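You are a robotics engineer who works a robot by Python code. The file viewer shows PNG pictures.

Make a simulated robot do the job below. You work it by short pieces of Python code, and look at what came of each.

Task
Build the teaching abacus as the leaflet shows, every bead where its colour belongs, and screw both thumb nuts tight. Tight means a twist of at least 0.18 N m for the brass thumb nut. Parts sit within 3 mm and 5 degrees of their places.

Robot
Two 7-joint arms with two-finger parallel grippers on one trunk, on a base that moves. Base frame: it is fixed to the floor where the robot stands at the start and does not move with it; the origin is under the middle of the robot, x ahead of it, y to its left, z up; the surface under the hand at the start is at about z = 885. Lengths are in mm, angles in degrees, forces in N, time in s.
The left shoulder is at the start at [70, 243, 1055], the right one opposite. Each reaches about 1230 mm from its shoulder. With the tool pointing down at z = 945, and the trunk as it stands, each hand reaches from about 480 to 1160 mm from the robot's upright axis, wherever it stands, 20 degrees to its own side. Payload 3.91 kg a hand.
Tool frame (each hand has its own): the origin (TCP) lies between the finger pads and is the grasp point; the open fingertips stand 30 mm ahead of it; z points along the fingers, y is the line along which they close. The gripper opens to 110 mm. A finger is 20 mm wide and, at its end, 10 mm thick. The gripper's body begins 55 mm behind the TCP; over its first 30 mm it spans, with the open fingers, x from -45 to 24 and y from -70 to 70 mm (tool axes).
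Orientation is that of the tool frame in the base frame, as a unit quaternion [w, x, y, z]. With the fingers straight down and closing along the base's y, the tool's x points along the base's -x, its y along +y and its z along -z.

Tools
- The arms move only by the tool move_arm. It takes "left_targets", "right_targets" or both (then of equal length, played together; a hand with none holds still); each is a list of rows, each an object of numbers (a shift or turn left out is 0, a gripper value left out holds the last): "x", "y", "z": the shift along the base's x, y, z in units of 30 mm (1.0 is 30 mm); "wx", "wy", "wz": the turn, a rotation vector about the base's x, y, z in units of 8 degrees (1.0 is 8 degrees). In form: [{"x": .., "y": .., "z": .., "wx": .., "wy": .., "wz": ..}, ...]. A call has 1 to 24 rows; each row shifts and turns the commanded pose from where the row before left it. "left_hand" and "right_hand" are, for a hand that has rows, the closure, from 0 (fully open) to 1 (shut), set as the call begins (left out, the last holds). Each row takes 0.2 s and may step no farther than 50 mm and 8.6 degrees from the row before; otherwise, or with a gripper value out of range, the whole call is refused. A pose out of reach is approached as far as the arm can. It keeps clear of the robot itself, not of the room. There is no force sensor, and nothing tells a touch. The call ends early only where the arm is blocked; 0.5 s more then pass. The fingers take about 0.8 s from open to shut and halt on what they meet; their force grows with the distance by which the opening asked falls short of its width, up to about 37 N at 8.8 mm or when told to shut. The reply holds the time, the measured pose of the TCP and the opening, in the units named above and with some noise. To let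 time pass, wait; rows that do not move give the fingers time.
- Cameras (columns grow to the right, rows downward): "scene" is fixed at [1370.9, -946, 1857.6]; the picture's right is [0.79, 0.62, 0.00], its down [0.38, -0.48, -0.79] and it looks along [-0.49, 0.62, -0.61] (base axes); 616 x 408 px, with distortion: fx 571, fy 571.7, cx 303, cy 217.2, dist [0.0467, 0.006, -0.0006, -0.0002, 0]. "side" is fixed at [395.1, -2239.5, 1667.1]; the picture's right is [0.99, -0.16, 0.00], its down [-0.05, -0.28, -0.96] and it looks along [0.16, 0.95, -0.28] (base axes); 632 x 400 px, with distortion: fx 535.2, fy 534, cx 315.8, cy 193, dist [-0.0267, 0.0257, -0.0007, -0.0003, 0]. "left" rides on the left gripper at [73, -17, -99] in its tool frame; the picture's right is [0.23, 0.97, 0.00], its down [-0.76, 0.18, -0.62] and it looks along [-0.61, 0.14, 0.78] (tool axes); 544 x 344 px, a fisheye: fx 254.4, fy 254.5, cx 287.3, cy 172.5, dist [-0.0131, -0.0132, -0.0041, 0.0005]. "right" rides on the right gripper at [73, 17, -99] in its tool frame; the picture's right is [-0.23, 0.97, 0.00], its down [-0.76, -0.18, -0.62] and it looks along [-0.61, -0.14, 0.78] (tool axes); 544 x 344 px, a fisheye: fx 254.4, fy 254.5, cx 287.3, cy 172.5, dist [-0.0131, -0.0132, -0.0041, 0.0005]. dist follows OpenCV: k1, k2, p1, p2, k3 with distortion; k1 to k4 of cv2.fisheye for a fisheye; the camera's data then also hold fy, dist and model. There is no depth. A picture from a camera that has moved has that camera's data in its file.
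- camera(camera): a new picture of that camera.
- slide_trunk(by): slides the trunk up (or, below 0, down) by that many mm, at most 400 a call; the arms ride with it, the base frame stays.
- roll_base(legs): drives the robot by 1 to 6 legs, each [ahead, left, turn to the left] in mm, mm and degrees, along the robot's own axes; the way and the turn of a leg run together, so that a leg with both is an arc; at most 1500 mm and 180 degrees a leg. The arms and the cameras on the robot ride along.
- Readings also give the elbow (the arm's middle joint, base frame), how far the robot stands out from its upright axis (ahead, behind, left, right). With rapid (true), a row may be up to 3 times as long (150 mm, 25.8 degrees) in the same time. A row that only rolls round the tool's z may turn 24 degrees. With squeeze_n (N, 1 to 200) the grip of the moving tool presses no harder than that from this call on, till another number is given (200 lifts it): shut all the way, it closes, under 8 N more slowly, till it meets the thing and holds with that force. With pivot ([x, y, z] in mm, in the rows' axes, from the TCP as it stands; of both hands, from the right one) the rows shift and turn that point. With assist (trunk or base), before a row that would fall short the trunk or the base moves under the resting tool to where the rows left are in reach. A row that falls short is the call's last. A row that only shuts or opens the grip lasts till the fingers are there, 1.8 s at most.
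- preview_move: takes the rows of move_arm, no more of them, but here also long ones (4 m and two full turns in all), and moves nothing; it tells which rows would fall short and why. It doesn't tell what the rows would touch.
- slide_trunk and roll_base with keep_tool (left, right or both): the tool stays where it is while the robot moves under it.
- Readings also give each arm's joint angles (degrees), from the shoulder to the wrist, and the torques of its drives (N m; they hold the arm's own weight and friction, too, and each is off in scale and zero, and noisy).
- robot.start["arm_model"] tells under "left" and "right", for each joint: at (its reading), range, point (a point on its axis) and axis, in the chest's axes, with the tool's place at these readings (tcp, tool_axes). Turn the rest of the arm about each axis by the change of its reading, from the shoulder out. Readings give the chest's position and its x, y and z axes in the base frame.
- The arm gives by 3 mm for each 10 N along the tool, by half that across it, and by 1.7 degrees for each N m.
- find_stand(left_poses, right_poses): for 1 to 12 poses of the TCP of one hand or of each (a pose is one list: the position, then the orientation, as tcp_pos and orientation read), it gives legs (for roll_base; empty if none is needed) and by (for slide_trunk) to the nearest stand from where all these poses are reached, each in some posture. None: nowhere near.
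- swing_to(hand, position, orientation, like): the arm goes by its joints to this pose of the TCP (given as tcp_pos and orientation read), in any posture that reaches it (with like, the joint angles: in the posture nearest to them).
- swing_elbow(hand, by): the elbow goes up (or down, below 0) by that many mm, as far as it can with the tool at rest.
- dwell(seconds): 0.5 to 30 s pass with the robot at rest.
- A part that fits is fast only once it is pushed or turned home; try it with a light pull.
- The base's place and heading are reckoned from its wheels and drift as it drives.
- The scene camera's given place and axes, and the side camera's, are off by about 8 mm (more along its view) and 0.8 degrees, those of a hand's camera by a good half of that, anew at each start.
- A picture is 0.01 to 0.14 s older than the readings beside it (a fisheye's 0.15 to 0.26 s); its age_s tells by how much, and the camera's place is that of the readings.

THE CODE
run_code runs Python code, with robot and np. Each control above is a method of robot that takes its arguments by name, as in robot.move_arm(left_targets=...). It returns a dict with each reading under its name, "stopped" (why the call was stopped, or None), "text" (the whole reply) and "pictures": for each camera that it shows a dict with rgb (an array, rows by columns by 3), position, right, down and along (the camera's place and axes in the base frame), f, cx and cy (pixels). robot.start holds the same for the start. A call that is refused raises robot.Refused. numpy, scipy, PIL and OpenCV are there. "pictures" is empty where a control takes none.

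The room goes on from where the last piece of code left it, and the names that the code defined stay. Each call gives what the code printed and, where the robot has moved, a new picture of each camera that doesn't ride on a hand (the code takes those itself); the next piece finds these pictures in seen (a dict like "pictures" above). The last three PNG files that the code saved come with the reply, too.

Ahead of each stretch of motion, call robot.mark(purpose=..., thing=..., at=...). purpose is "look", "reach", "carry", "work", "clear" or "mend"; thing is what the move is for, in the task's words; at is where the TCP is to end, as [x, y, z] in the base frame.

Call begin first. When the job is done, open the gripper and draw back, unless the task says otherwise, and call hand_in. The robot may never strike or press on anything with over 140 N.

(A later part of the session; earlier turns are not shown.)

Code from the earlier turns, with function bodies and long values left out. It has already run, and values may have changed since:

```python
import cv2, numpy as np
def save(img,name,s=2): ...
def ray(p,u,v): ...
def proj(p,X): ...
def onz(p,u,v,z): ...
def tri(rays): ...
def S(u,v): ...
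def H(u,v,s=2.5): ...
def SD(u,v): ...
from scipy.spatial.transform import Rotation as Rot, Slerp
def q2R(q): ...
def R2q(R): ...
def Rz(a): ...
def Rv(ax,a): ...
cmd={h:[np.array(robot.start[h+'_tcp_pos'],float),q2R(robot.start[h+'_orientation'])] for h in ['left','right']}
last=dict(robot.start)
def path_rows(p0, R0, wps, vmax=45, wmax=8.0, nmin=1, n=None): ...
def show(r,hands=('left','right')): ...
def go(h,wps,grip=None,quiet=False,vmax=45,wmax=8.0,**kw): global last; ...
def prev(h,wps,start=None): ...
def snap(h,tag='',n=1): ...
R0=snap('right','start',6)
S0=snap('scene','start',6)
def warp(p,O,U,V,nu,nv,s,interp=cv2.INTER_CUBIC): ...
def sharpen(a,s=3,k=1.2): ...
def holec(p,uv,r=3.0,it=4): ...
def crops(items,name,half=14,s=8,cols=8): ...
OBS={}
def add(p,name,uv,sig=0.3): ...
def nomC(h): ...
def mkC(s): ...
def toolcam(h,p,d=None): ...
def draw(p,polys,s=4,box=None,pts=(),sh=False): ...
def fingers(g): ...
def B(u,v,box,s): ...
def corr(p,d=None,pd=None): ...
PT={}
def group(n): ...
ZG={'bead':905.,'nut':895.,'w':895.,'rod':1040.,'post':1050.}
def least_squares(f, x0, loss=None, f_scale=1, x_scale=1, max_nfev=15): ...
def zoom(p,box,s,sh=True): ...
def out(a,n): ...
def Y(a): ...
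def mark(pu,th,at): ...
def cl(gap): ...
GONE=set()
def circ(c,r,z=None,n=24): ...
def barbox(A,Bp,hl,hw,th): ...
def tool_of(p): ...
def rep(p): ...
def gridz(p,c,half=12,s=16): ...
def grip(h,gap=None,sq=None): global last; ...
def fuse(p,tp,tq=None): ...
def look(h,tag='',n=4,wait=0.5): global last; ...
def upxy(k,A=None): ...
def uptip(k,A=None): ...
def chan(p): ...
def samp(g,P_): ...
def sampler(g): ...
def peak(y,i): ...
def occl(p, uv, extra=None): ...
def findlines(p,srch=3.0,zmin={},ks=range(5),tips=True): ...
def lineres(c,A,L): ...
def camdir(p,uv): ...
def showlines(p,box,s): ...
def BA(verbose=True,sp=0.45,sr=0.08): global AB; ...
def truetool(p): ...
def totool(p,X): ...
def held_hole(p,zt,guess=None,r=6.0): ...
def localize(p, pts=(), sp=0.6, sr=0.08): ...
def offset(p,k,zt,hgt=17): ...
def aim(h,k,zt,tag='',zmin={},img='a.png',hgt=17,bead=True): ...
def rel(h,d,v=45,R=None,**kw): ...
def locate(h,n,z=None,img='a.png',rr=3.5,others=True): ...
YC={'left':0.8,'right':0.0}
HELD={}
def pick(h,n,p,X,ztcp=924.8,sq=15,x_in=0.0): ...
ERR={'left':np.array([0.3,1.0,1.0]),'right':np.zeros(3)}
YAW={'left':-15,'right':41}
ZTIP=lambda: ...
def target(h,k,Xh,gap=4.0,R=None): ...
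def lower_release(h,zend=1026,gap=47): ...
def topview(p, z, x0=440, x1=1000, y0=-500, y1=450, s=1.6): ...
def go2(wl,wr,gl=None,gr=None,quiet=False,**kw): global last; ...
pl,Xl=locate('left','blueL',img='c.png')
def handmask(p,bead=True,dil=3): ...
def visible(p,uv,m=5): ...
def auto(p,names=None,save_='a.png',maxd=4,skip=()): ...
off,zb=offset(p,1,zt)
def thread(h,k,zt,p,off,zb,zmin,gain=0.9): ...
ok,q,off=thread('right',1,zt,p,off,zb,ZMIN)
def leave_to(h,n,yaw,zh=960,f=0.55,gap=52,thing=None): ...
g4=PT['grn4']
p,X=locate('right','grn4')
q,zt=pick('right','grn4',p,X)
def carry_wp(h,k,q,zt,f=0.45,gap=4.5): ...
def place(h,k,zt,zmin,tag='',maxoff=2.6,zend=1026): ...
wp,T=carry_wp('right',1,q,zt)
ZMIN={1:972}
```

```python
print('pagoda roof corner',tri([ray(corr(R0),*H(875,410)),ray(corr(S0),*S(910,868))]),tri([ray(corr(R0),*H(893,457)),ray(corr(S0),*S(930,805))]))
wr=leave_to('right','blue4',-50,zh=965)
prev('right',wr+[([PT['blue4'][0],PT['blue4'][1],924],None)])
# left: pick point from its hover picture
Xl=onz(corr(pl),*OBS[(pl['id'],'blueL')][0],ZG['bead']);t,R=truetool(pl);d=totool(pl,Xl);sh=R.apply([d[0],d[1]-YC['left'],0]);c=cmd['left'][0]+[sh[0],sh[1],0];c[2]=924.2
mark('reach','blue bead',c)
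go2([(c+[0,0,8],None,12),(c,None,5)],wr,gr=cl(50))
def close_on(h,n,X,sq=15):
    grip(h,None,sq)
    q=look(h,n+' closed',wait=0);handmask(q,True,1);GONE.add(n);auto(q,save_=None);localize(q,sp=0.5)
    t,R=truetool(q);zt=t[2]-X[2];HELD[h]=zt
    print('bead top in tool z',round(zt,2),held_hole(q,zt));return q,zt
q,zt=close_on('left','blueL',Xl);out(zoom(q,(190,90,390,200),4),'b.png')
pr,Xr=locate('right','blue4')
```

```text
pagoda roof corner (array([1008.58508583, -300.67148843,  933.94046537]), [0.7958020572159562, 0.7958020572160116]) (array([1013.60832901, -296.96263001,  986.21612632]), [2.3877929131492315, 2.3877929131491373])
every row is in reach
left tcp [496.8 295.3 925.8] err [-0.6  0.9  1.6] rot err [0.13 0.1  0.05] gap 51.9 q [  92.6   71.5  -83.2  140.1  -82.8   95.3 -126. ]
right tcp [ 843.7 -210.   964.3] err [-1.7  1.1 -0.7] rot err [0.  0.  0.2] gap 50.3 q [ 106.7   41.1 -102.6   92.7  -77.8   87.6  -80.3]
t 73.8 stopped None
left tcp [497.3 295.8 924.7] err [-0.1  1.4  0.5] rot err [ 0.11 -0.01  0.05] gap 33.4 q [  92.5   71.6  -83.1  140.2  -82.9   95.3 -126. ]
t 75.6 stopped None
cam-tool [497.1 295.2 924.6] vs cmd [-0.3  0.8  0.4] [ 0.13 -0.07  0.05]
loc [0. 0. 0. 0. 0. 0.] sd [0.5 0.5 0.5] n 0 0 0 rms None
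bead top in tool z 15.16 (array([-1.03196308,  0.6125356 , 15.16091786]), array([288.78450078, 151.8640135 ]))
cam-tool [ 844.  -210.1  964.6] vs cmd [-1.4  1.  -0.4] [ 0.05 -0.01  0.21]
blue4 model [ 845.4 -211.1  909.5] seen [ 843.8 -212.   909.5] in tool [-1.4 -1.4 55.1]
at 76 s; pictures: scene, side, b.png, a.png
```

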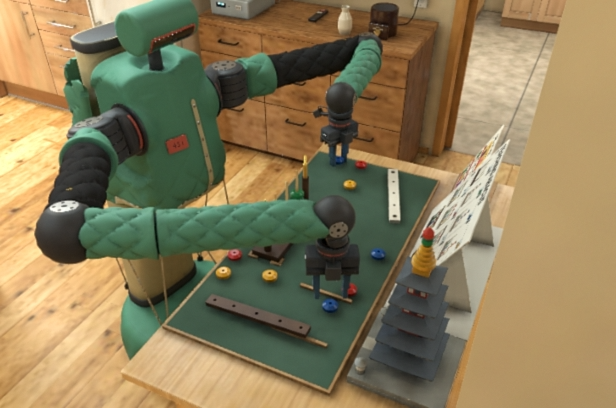

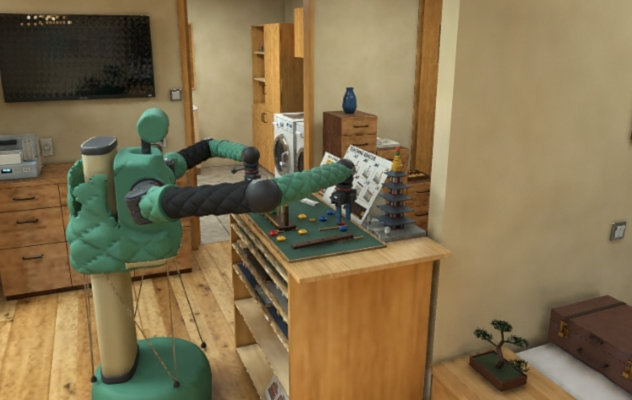

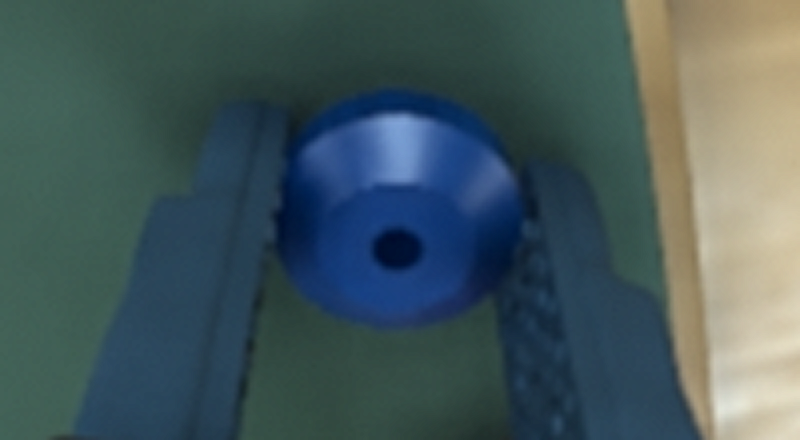

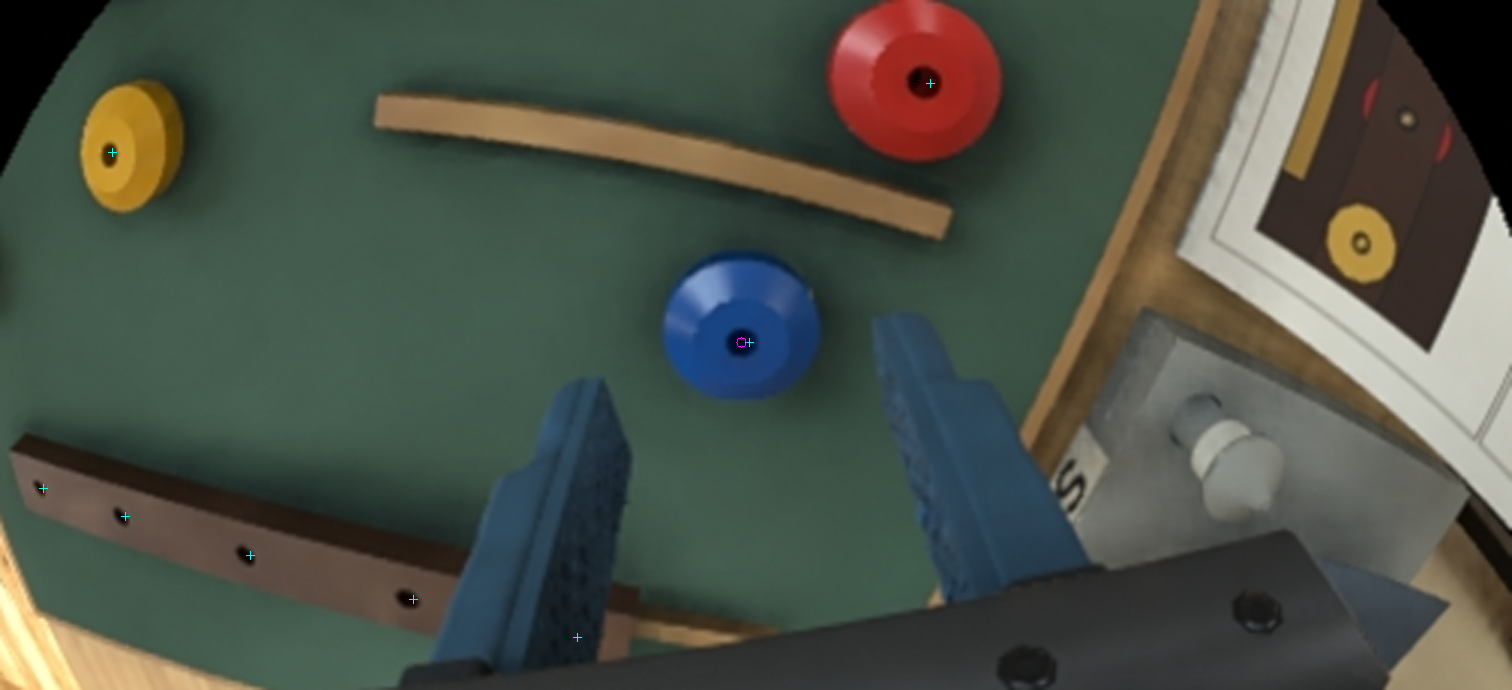

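```python
wp,T=carry_wp('left',2,q,zt,f=0.35);mark('carry','blue bead',[T[0],T[1],1026]);go('left',wp)
ZMIN={1:990};res=place('left',2,zt,ZMIN,'B1')
```

```text
left tcp [ 590.1  -58.7 1087.2] err [-0.7  1.6  1.7] rot err [ 0.23 -0.03  0.05] gap 33.4 q [ 106.7   24.9  -81.6  113.8  -70.4   97.7 -103.7]
t 80.0 stopped None
cam-tool [ 589.7  -59.6 1086.4] vs cmd [-1.   0.7  0.9] [ 0.22 -0.13  0.03]
loc [-0.47  0.81  0.17  0.04 -0.    0.  ] sd [0.2  0.25 0.25] n 39 4 0 rms 0.4
loc [-0.49  0.84  0.15  0.04 -0.01  0.  ] sd [0.2  0.25 0.25] n 39 4 0 rms 0.38
hole in tool [-0.89  0.72 15.16] need shift [ 1.26 -0.36] bead bottom z 1054.4 true-cmd [-1.51  1.59  1.09]
cam-tool [ 590.8  -59.3 1072.8] vs cmd [-1.1  1.3  0.6] [ 0.24 -0.05  0.08]
loc [-0.34 -0.19  0.4   0.02 -0.04 -0.05] sd [0.19 0.25 0.25] n 34 3 0 rms 0.33
loc [-0.35 -0.19  0.38  0.02 -0.04 -0.05] sd [0.19 0.25 0.25] n 34 3 0 rms 0.34
hole in tool [-0.92  0.69 15.16] need shift [0.01 0.53] bead bottom z 1041.1 true-cmd [-1.39  1.07  1.05]
lag -0.04 moved in fingers 0.05 OK
left tcp [ 592.7  -60.5 1028.5] err [0.8 0.1 2.5] rot err [0.36 0.07 0.05] gap 47.4 q [ 103.3   25.2  -84.5  116.   -74.8   94.8 -103. ]
t 84.8 stopped None
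cam-tool [ 591.9  -60.7 1027.6] vs cmd [-0.  -0.1  1.6] [ 0.32 -0.    0.04]
at 85 s; pictures: scene, side, a.png, b.png, c.png
```

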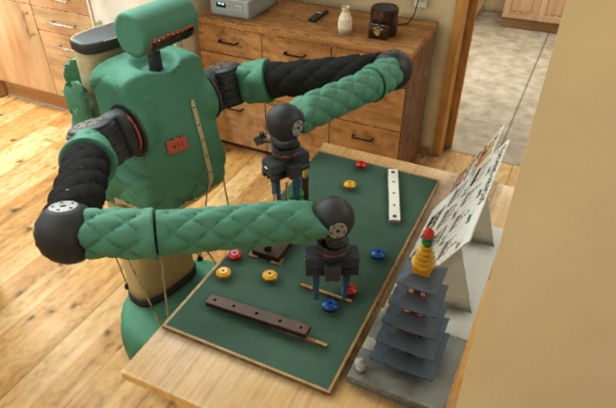

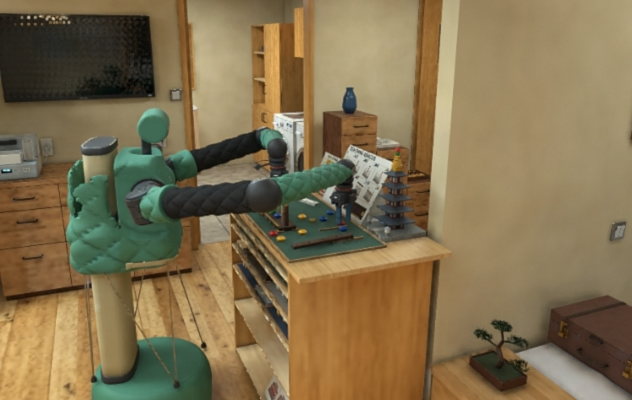

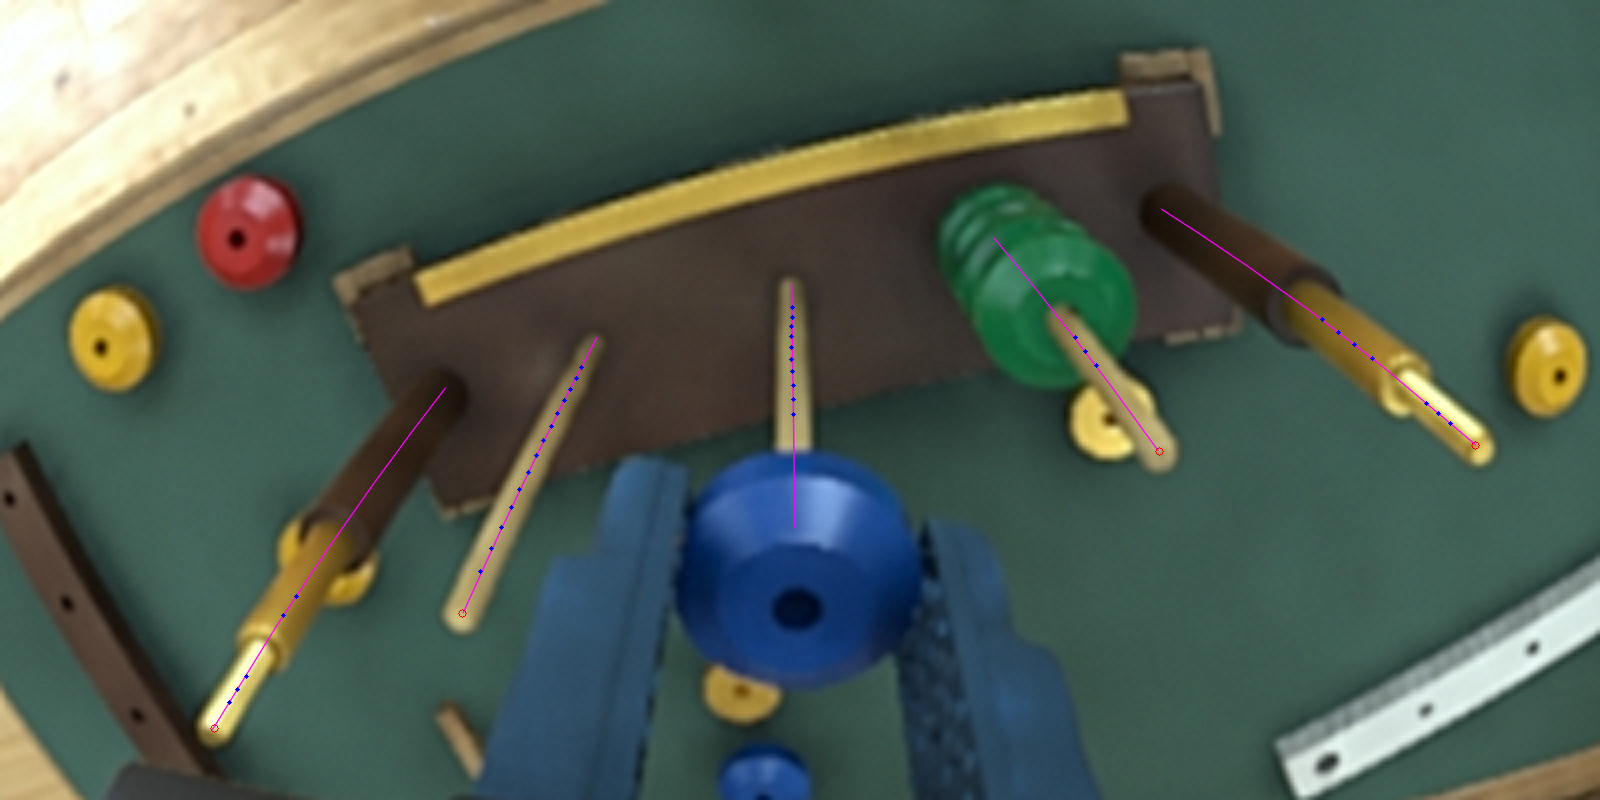

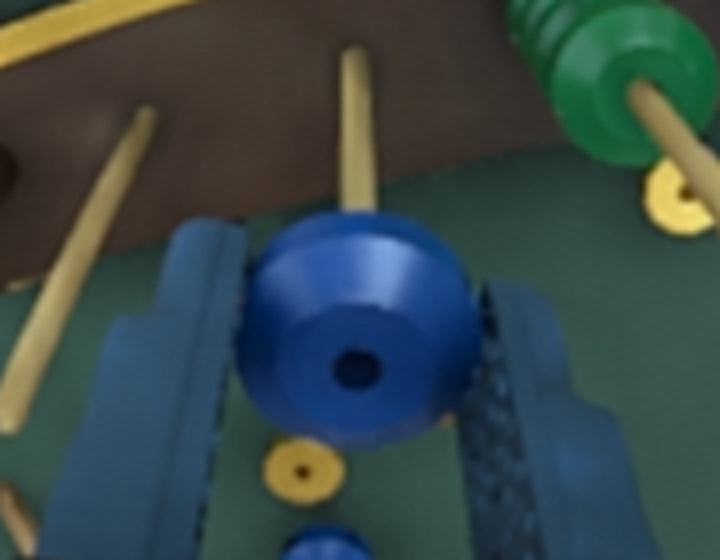

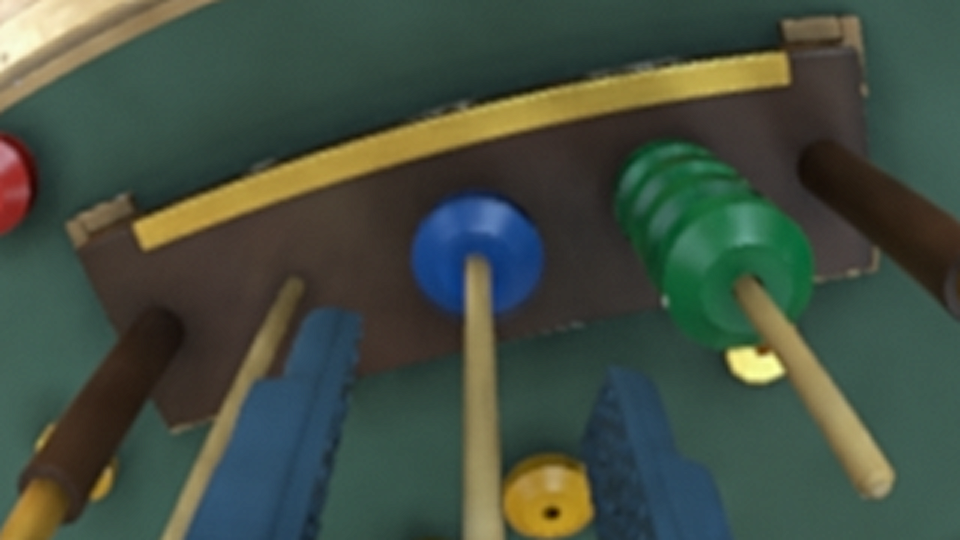

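```python
ERR['left']=np.array([-1.0,1.5,1.2])
def pickpt(h,p,X,z=924.2):
    t,R=truetool(p);d=totool(p,X);sh=R.apply([d[0],d[1]-YC[h],0]);c=p['cmd'][0]+[sh[0],sh[1],0];c[2]=z;return c
c=pickpt('right',pr,Xr);mark('reach','blue bead',c)
go2(leave_to('left','yelL',-15,zh=962,f=0.72),[(c+[0,0,8],None,12),(c,None,5)],gl=cl(52))
q,zt=close_on('right','blue4',Xr);out(zoom(q,(190,90,390,200),4),'b.png')
pl,Xl=locate('left','yelL')
```

```text
left tcp [600.6 209.6 964.2] err [-1.9  0.8  2.2] rot err [-0.16 -0.33 -0.06] gap 52.4 q [  96.8   55.8  -84.2  127.   -80.7   96.4 -123.1]
right tcp [ 845.  -212.4  924.7] err [-0.7  0.3  0.5] rot err [0.  0.  0.2] gap 49.8 q [ 105.1   41.4 -104.1   93.4  -79.3   85.1  -80.1]
t 88.4 stopped None
right tcp [ 845.3 -212.3  924.7] err [-0.4  0.4  0.5] rot err [-0.15 -0.06  0.2 ] gap 34.2 q [ 105.1   41.3 -104.    93.3  -79.3   85.1  -80.1]
t 89.8 stopped None
cam-tool [ 845.2 -212.2  924.5] vs cmd [-0.5  0.5  0.3] [-0.11 -0.04  0.24]
loc [ 0.82  0.09  0.28  0.01 -0.05 -0.  ] sd [0.24 0.2  0.48] n 0 0 1 rms 0.33
bead top in tool z 15.34 (array([ 1.1173565 , -0.73951414, 15.34249706]), array([287.40994511, 141.87735657]))
cam-tool [599.8 209.3 964.3] vs cmd [-2.7  0.6  2.3] [-0.17 -0.31  0.02]
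yelL model [602.5 208.8 909.4] seen [601.9 208.5 909.4] in tool [-1.9 -0.1 54.9]
at 90 s; pictures: scene, side, b.png, a.png
```

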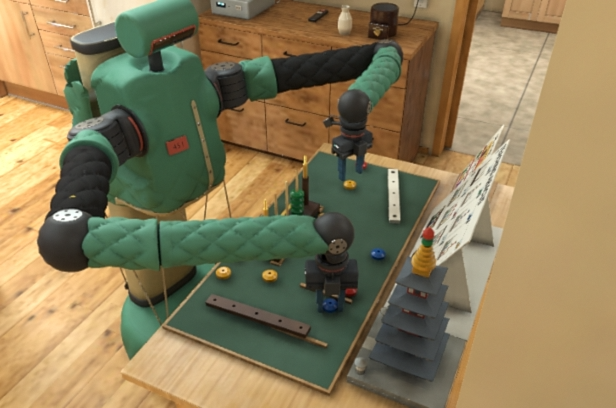

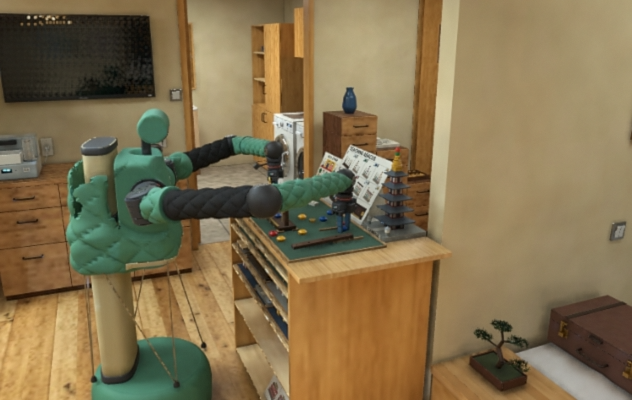

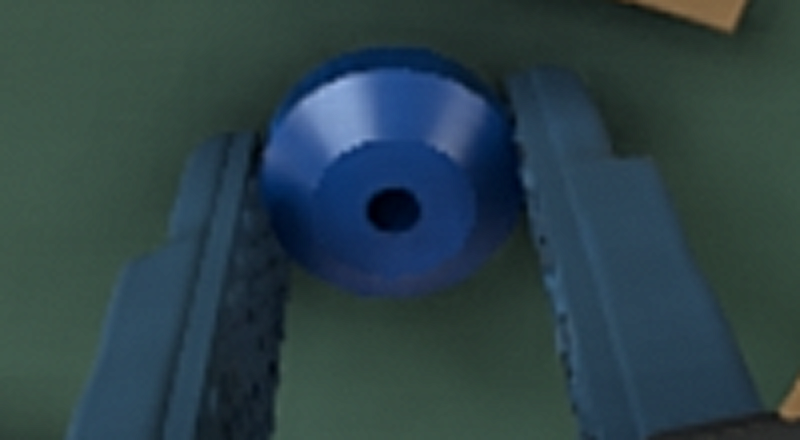

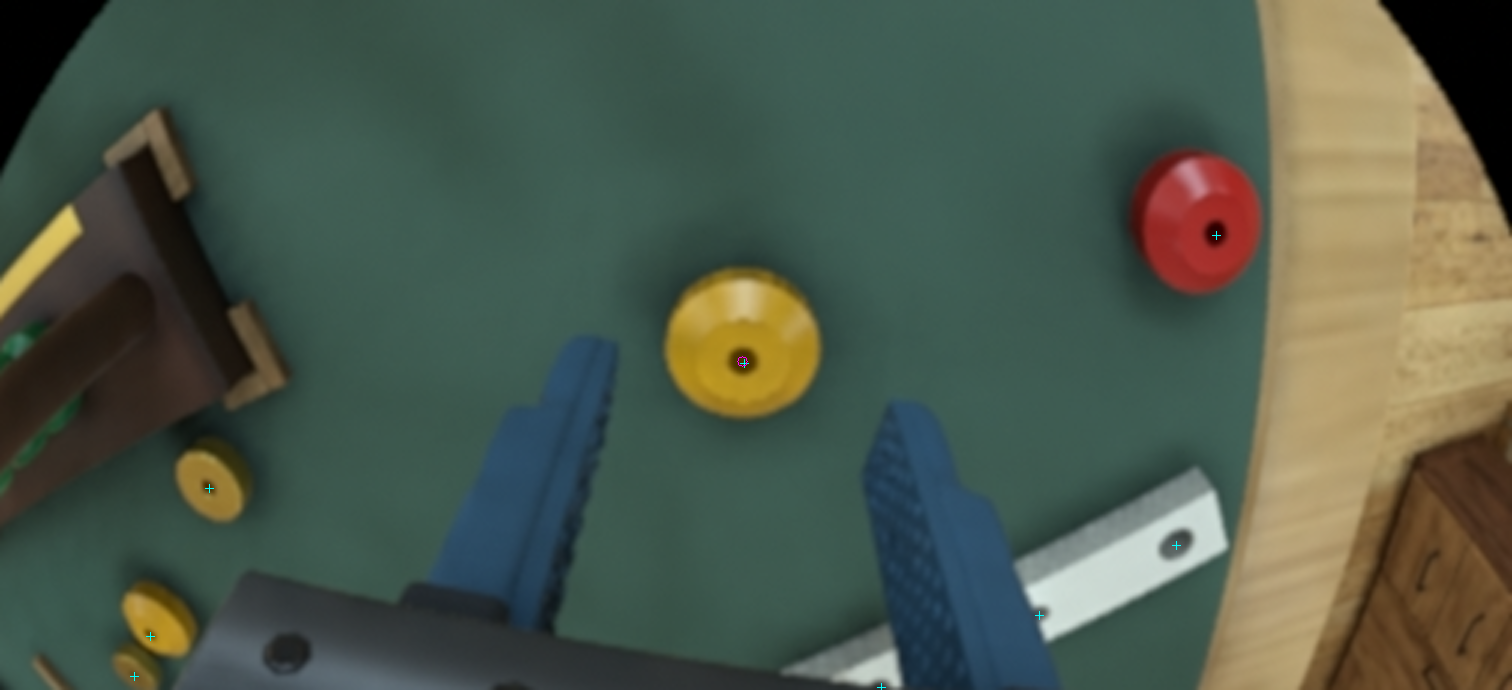

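```python
YAW['right']=-15
wp,T=carry_wp('right',2,q,zt);mark('carry','blue bead',[T[0],T[1],1026]);go('right',wp)
ZMIN={1:990,2:935};res=place('right',2,zt,ZMIN,'B2')
```

```text
right tcp [ 591.3  -58.4 1086.6] err [-2.1  0.  -0.2] rot err [-0.1   0.13  0.3 ] gap 34.2 q [116.2  38.2 -92.4 119.7 -65.8  91.8 -83.9]
t 93.2 stopped None
cam-tool [ 592.8  -58.5 1087.2] vs cmd [-0.6 -0.1  0.4] [-0.08 -0.01  0.22]
loc [ 0.26  0.2  -0.39  0.05 -0.04  0.07] sd [0.23 0.24 0.39] n 25 1 0 rms 0.38
loc [ 0.24  0.2  -0.38  0.05 -0.04  0.07] sd [0.2  0.24 0.39] n 27 1 0 rms 0.38
hole in tool [ 1.17 -0.72 15.34] need shift [-0.25  0.14] bead bottom z 1054.5 true-cmd [-0.24  0.24  0.07]
cam-tool [ 592.   -58.3 1074. ] vs cmd [-1.2 -0.   0.5] [-0.18 -0.01  0.25]
loc [ 1.26  0.48 -0.74  0.11 -0.08  0.04] sd [0.21 0.23 0.35] n 23 2 0 rms 2.33
loc [ 1.26  0.56 -0.18  0.08 -0.08  0.07] sd [0.19 0.23 0.36] n 25 1 0 rms 0.63
hole in tool [ 1.1  -0.61 15.34] need shift [-0.59 -0.55] bead bottom z 1041.5 true-cmd [0.22 0.76 0.42]
lag 0.34 moved in fingers 0.13 OK
right tcp [ 593.2  -57.4 1026.5] err [0.  0.9 0.5] rot err [-0.23  0.03  0.18] gap 47.3 q [112.4  38.4 -95.  122.3 -70.9  88.5 -82.4]
t 97.3 stopped None
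cam-tool [ 592.5  -57.1 1026.4] vs cmd [-0.7  1.2  0.4] [-0.24  0.03  0.21]
at 97 s; pictures: scene, side, a.png, b.png, c.png
```

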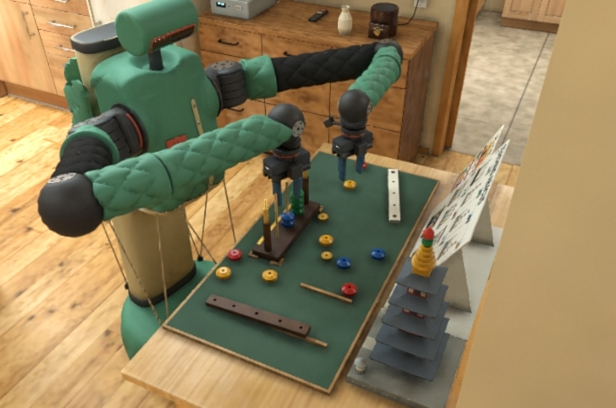

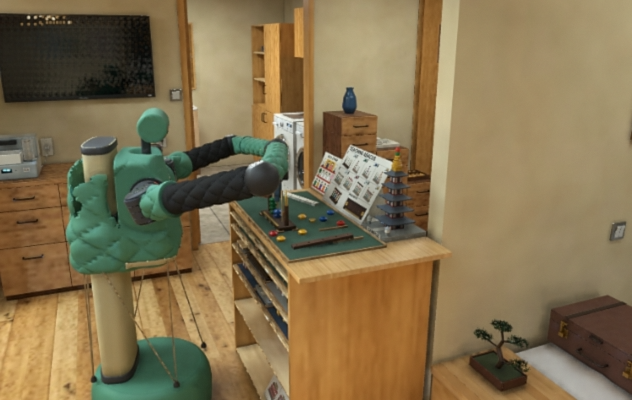

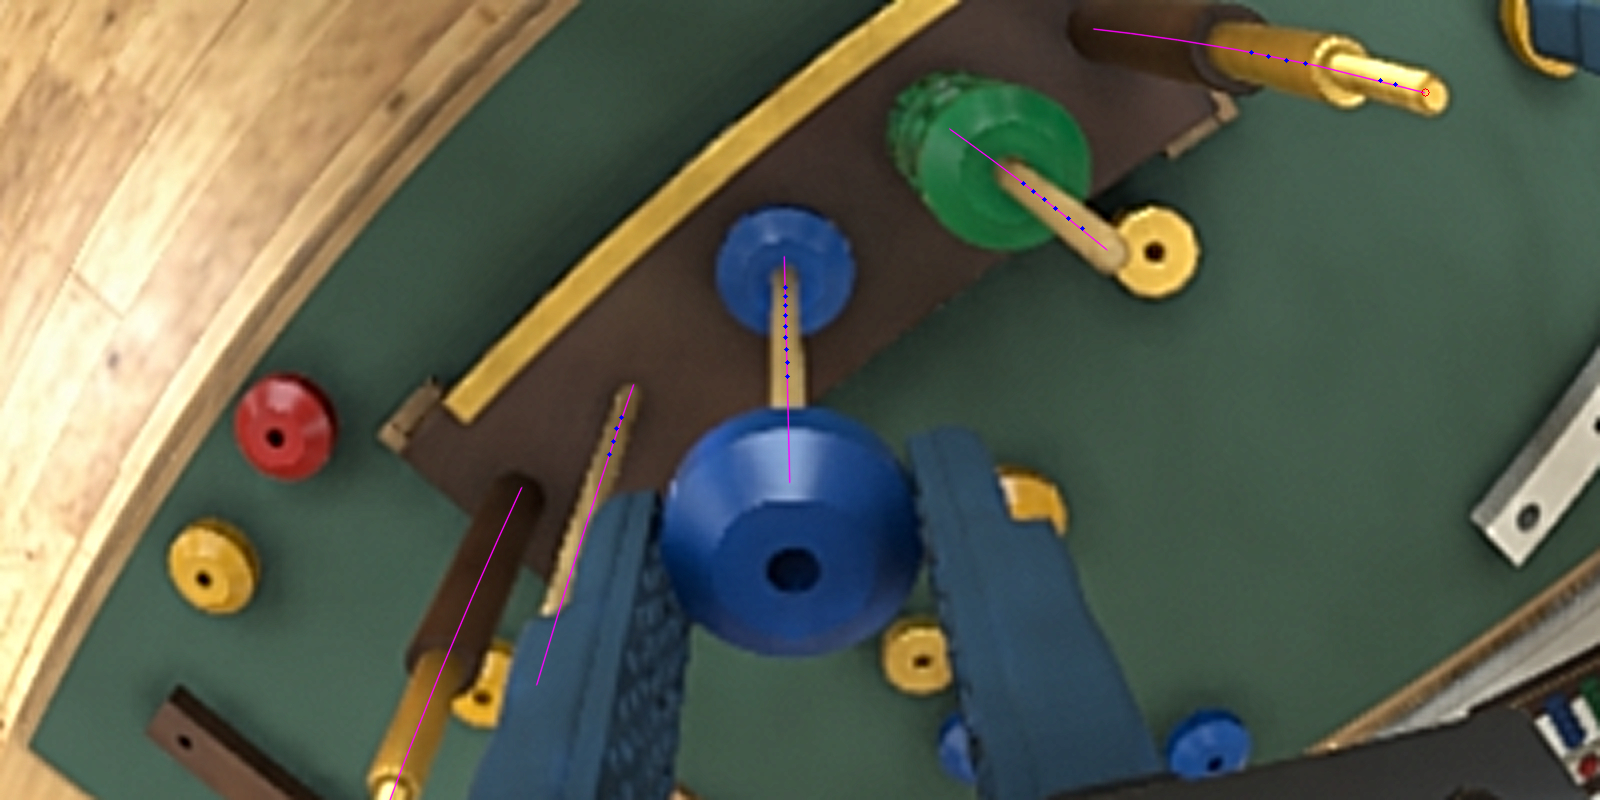

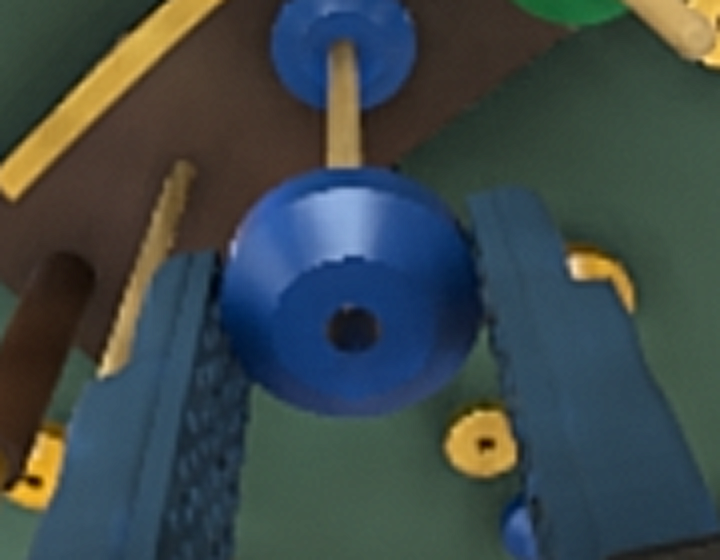

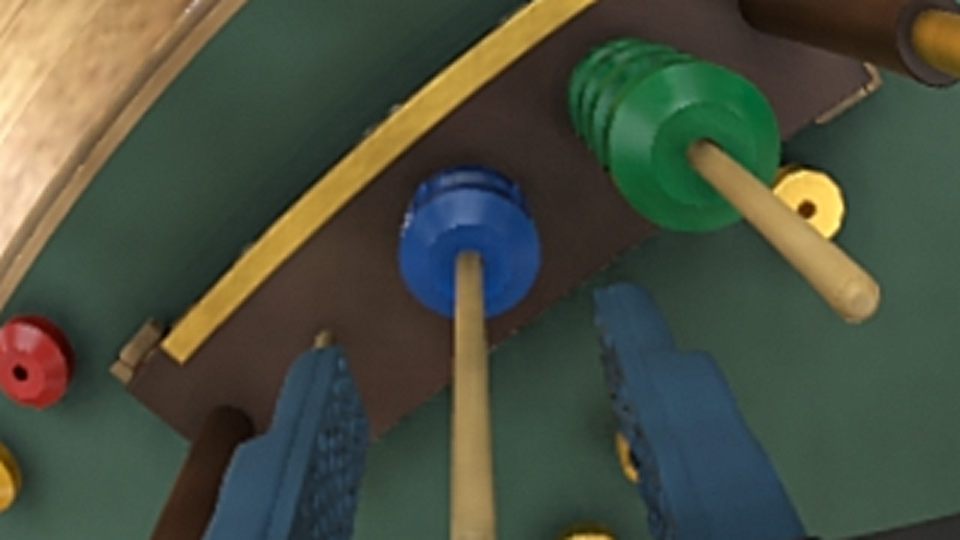

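```python
def fetch(h,n,yaw,thing,f=0.6,gap=52):
    b=PT[n];mark('reach',thing,[b[0],b[1],924])
    r=go(h,leave_to(h,n,yaw,f=f),grip=cl(gap));assert not r['stopped']
    p,X=locate(h,n,img=None);assert np.linalg.norm(X-PT[n])<4
    q,zt=pick(h,n,p,X);assert 31<last[h+'_finger_gap']<36
    return q,zt
def deliver(h,k,q,zt,thing,tag,f=0.45,zend=1026):
    wp,T=carry_wp(h,k,q,zt,f);mark('carry',thing,[T[0],T[1],zend]);r=go(h,wp);assert not r['stopped']
    return place(h,k,zt,ZMIN,tag,zend=zend)
q,zt=fetch('right','blue2',-15,'blue bead',f=0.7)
ZMIN={1:990,2:953};res=deliver('right',2,q,zt,'blue bead','B3',f=0.3)
```

```text
right tcp [785.1 -74.8 961.6] err [-1.1  1.1  1.6] rot err [-0.34  0.04  0.18] gap 52.0 q [ 105.6   33.5  -99.5   99.3  -77.8   87.2 -100.8]
t 100.1 stopped None
cam-tool [785.  -75.1 961.5] vs cmd [-1.2  0.9  1.5] [-0.32  0.06  0.17]
blue2 model [786.2 -75.9 909.4] seen [786.5 -76.9 909.4] in tool [-1.9 -1.  52.1]
right tcp [786.8 -77.4 925.3] err [-1.1 -0.5  1.1] rot err [0.   0.   0.41] gap 31.9 q [ 103.3   33.6 -100.2   99.5  -80.    85.3 -100.8]
t 103.0 stopped None
cam-tool [787.2 -77.3 925.4] vs cmd [-0.7 -0.4  1.2] [-0.08  0.03  0.37]
loc [ 0.36  0.44 -0.96  0.08 -0.03 -0.06] sd [0.2  0.19 0.2 ] n 0 0 3 rms 1.32
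bead top in tool z 14.95 (array([ 1.28796058, -0.61797993, 14.94990716]), array([287.57583092, 141.95318734]))
right tcp [ 590.6  -58.8 1087.4] err [-2.9 -0.2  1. ] rot err [-0.11  0.01  0.41] gap 31.9 q [115.8  38.2 -92.2 119.7 -66.   92.  -83.9]
t 105.7 stopped None
cam-tool [ 591.7  -58.8 1086.9] vs cmd [-1.9 -0.2  0.5] [-0.14  0.06  0.4 ]
loc [ 1.66 -0.02 -0.48  0.05 -0.08 -0.01] sd [0.21 0.24 0.39] n 25 1 0 rms 0.44
loc [ 1.67 -0.01 -0.47  0.05 -0.08 -0.01] sd [0.2  0.24 0.39] n 30 1 0 rms 0.57
hole in tool [ 1.3  -0.48 14.95] need shift [-0.47  0.44] bead bottom z 1054.6 true-cmd [-0.06 -0.12  0.13]
cam-tool [ 591.8  -58.2 1073.4] vs cmd [-1.3 -0.   0.4] [-0.19  0.07  0.35]
loc [ 0.85 -0.01 -0.79  0.06 -0.06  0.06] sd [0.19 0.23 0.34] n 24 2 0 rms 1.87
loc [ 0.84  0.06 -0.26  0.05 -0.07  0.05] sd [0.18 0.23 0.36] n 26 1 0 rms 0.53
hole in tool [ 1.26 -0.47 14.95] need shift [ 0.16 -0.23] bead bottom z 1041.2 true-cmd [-0.3   0.17  0.16]
lag 0.04 moved in fingers 0.04 OK
right tcp [ 592.2  -58.8 1027.5] err [-0.9 -0.6  1.5] rot err [-0.11  0.01  0.41] gap 47.0 q [113.   38.5 -95.5 122.3 -70.5  88.2 -82.7]
t 110.3 stopped None
cam-tool [ 592.1  -58.7 1027.1] vs cmd [-1.  -0.5  1.1] [-0.19  0.04  0.3 ]
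at 110 s; pictures: scene, side, a.png, b.png, c.png
```

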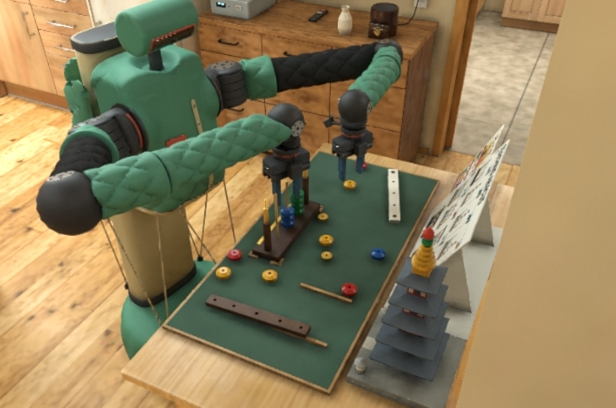

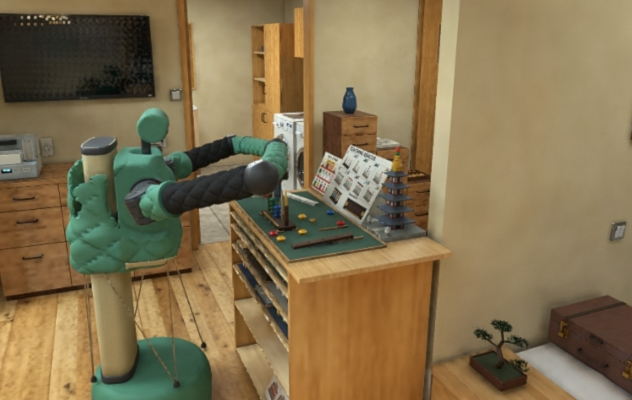

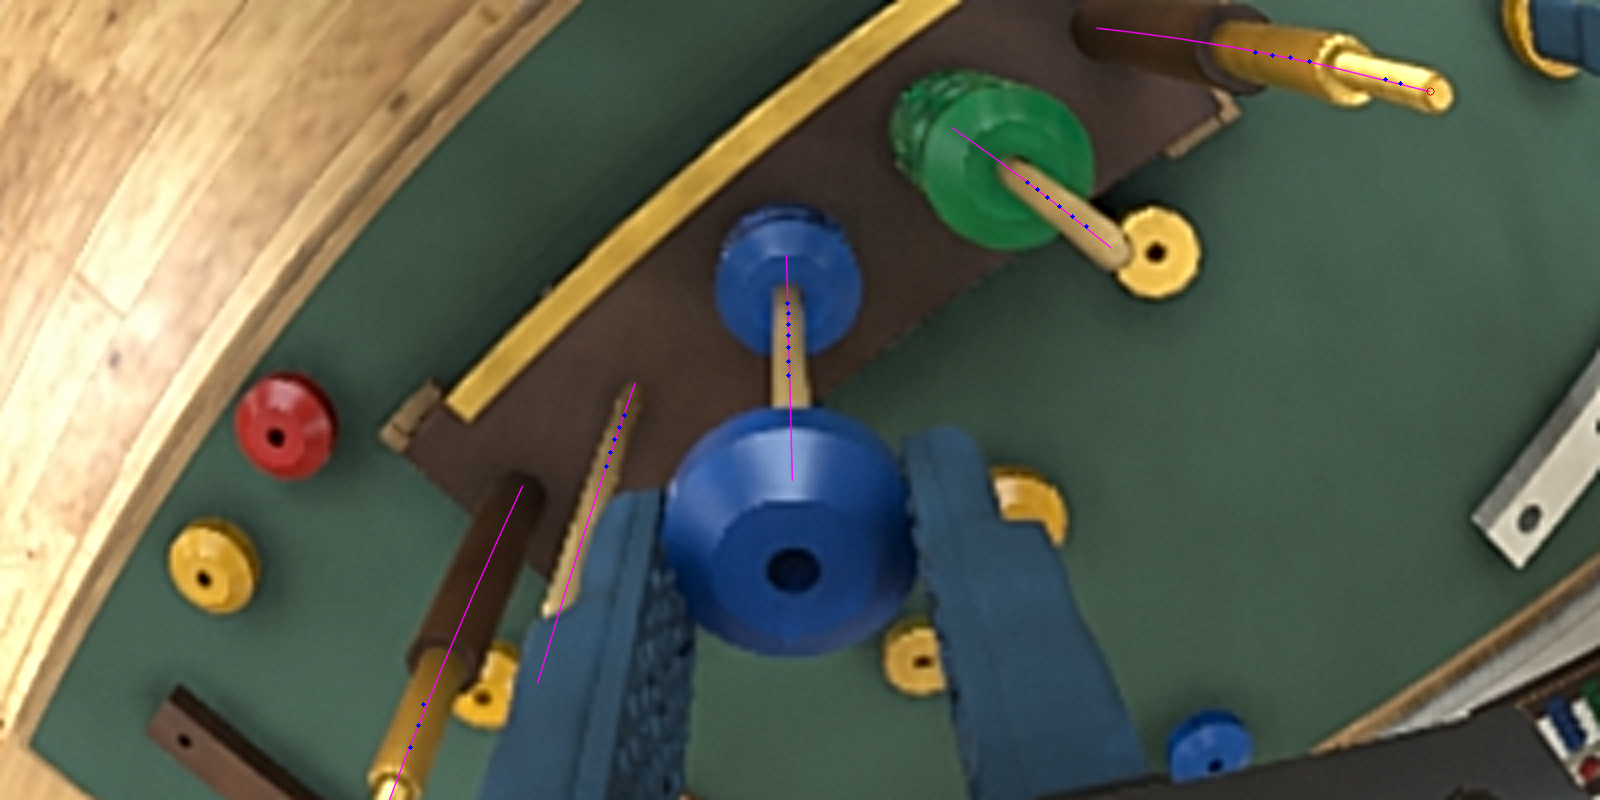

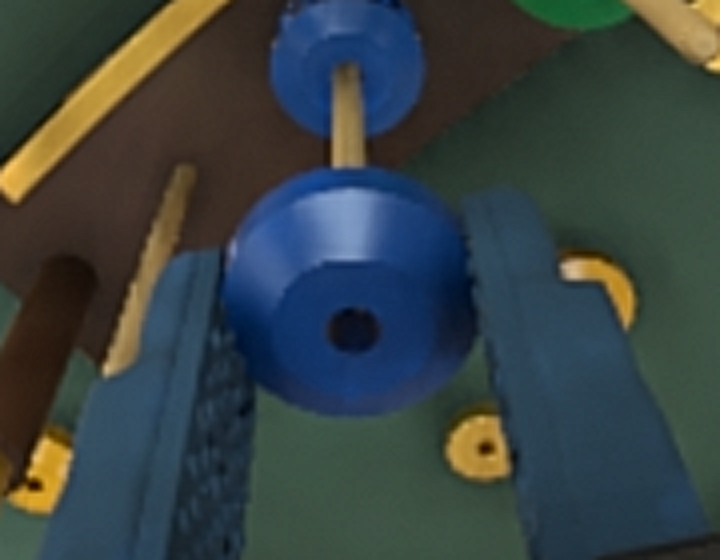

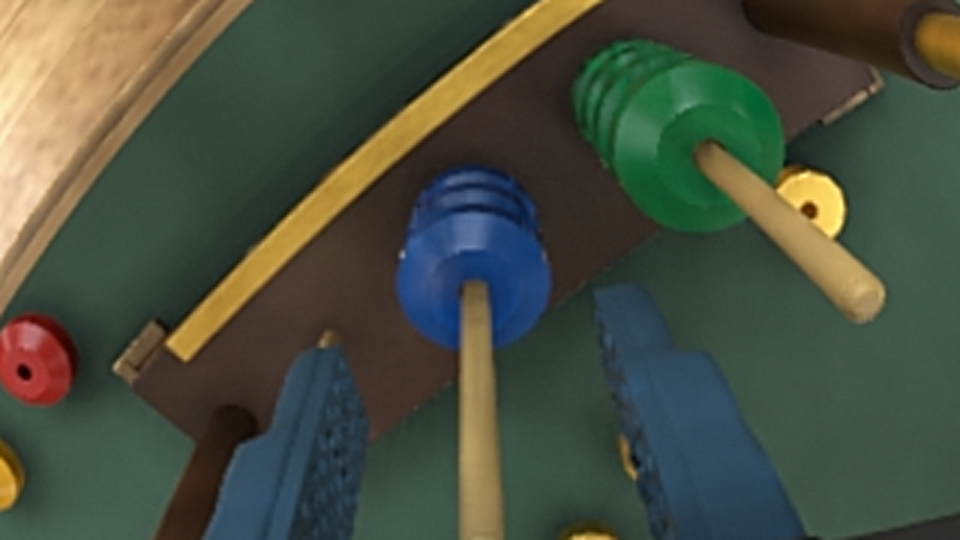

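```python
q,zt=fetch('right','blue3',-15,'blue bead',f=0.62);print(last['right_elbow'])
ZMIN={1:990,2:972};res=deliver('right',2,q,zt,'blue bead','B4',f=0.35)
```

```text
right tcp [833.4   3.7 959.7] err [-0.3 -0.5 -0.3] rot err [-0.21  0.14  0.3 ] gap 52.1 q [ 104.1   23.8  -98.9   88.6  -77.5   87.2 -101.8]
t 113.3 stopped None
cam-tool [832.7   4.7 960.2] vs cmd [-1.   0.5  0.2] [-0.25  0.14  0.31]
blue3 model [833.7   4.2 909.4] seen [833.2   3.3 909.4] in tool [-0.9 -1.  50.7]
right tcp [832.6   3.7 925.7] err [-1.8  0.1  1.5] rot err [0.   0.   0.05] gap 33.6 q [ 102.4   24.  -100.3   89.3  -79.1   84.7 -101.2]
t 116.0 stopped None
cam-tool [833.    3.8 924.9] vs cmd [-1.4  0.1  0.7] [-0.05 -0.01 -0.02]
loc [ 0.37  0.46 -0.56  0.05 -0.03  0.01] sd [0.28 0.39 0.4 ] n 0 0 1 rms 0.47
bead top in tool z 14.9 (array([-0.06698354, -0.55053073, 14.89881345]), array([288.28644923, 144.15273539]))
[572.5, -426.6, 1159.4]
right tcp [ 590.1  -58.8 1087.4] err [-2.1 -0.5  1. ] rot err [-0.11  0.01  0.05] gap 33.6 q [116.3  38.2 -92.6 119.8 -65.8  91.6 -83.5]
t 118.7 stopped None
cam-tool [ 589.9  -58.4 1088. ] vs cmd [-2.3 -0.1  1.7] [-0.12  0.01  0.05]
loc [ 1.21 -0.05 -0.59  0.03 -0.09  0.06] sd [0.23 0.25 0.39] n 19 1 0 rms 0.39
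loc [ 1.22 -0.04 -0.57  0.04 -0.09  0.06] sd [0.23 0.25 0.39] n 20 1 0 rms 0.37
hole in tool [-0.03 -0.51 14.9 ] need shift [0.39 0.41] bead bottom z 1055.6 true-cmd [-0.9  -0.02  1.19]
cam-tool [ 591.3  -57.2 1073.1] vs cmd [-1.3  0.7  1.3] [-0.13 -0.02  0.04]
loc [ 0.45 -0.69 -0.91  0.03 -0.05  0.04] sd [0.22 0.23 0.34] n 16 2 0 rms 1.57
loc [ 0.39 -0.71 -0.84  0.03 -0.06  0.05] sd [0.21 0.23 0.34] n 17 2 0 rms 1.35
hole in tool [-0.04 -0.58 14.9 ] need shift [-0.12 -0.  ] bead bottom z 1040.4 true-cmd [-0.73  0.1   0.48]
lag -0.71 moved in fingers 0.07 OK
right tcp [ 589.2  -57.8 1026.7] err [-3.4  0.1  0.7] rot err [-0.11  0.01  0.05] gap 47.5 q [112.8  38.5 -95.2 122.4 -70.6  88.3 -82.2]
t 123.0 stopped None
cam-tool [ 589.7  -57.5 1026.7] vs cmd [-2.8  0.4  0.7] [-0.15  0.    0.  ]
at 123 s; pictures: scene, side, a.png, b.png, c.png
```

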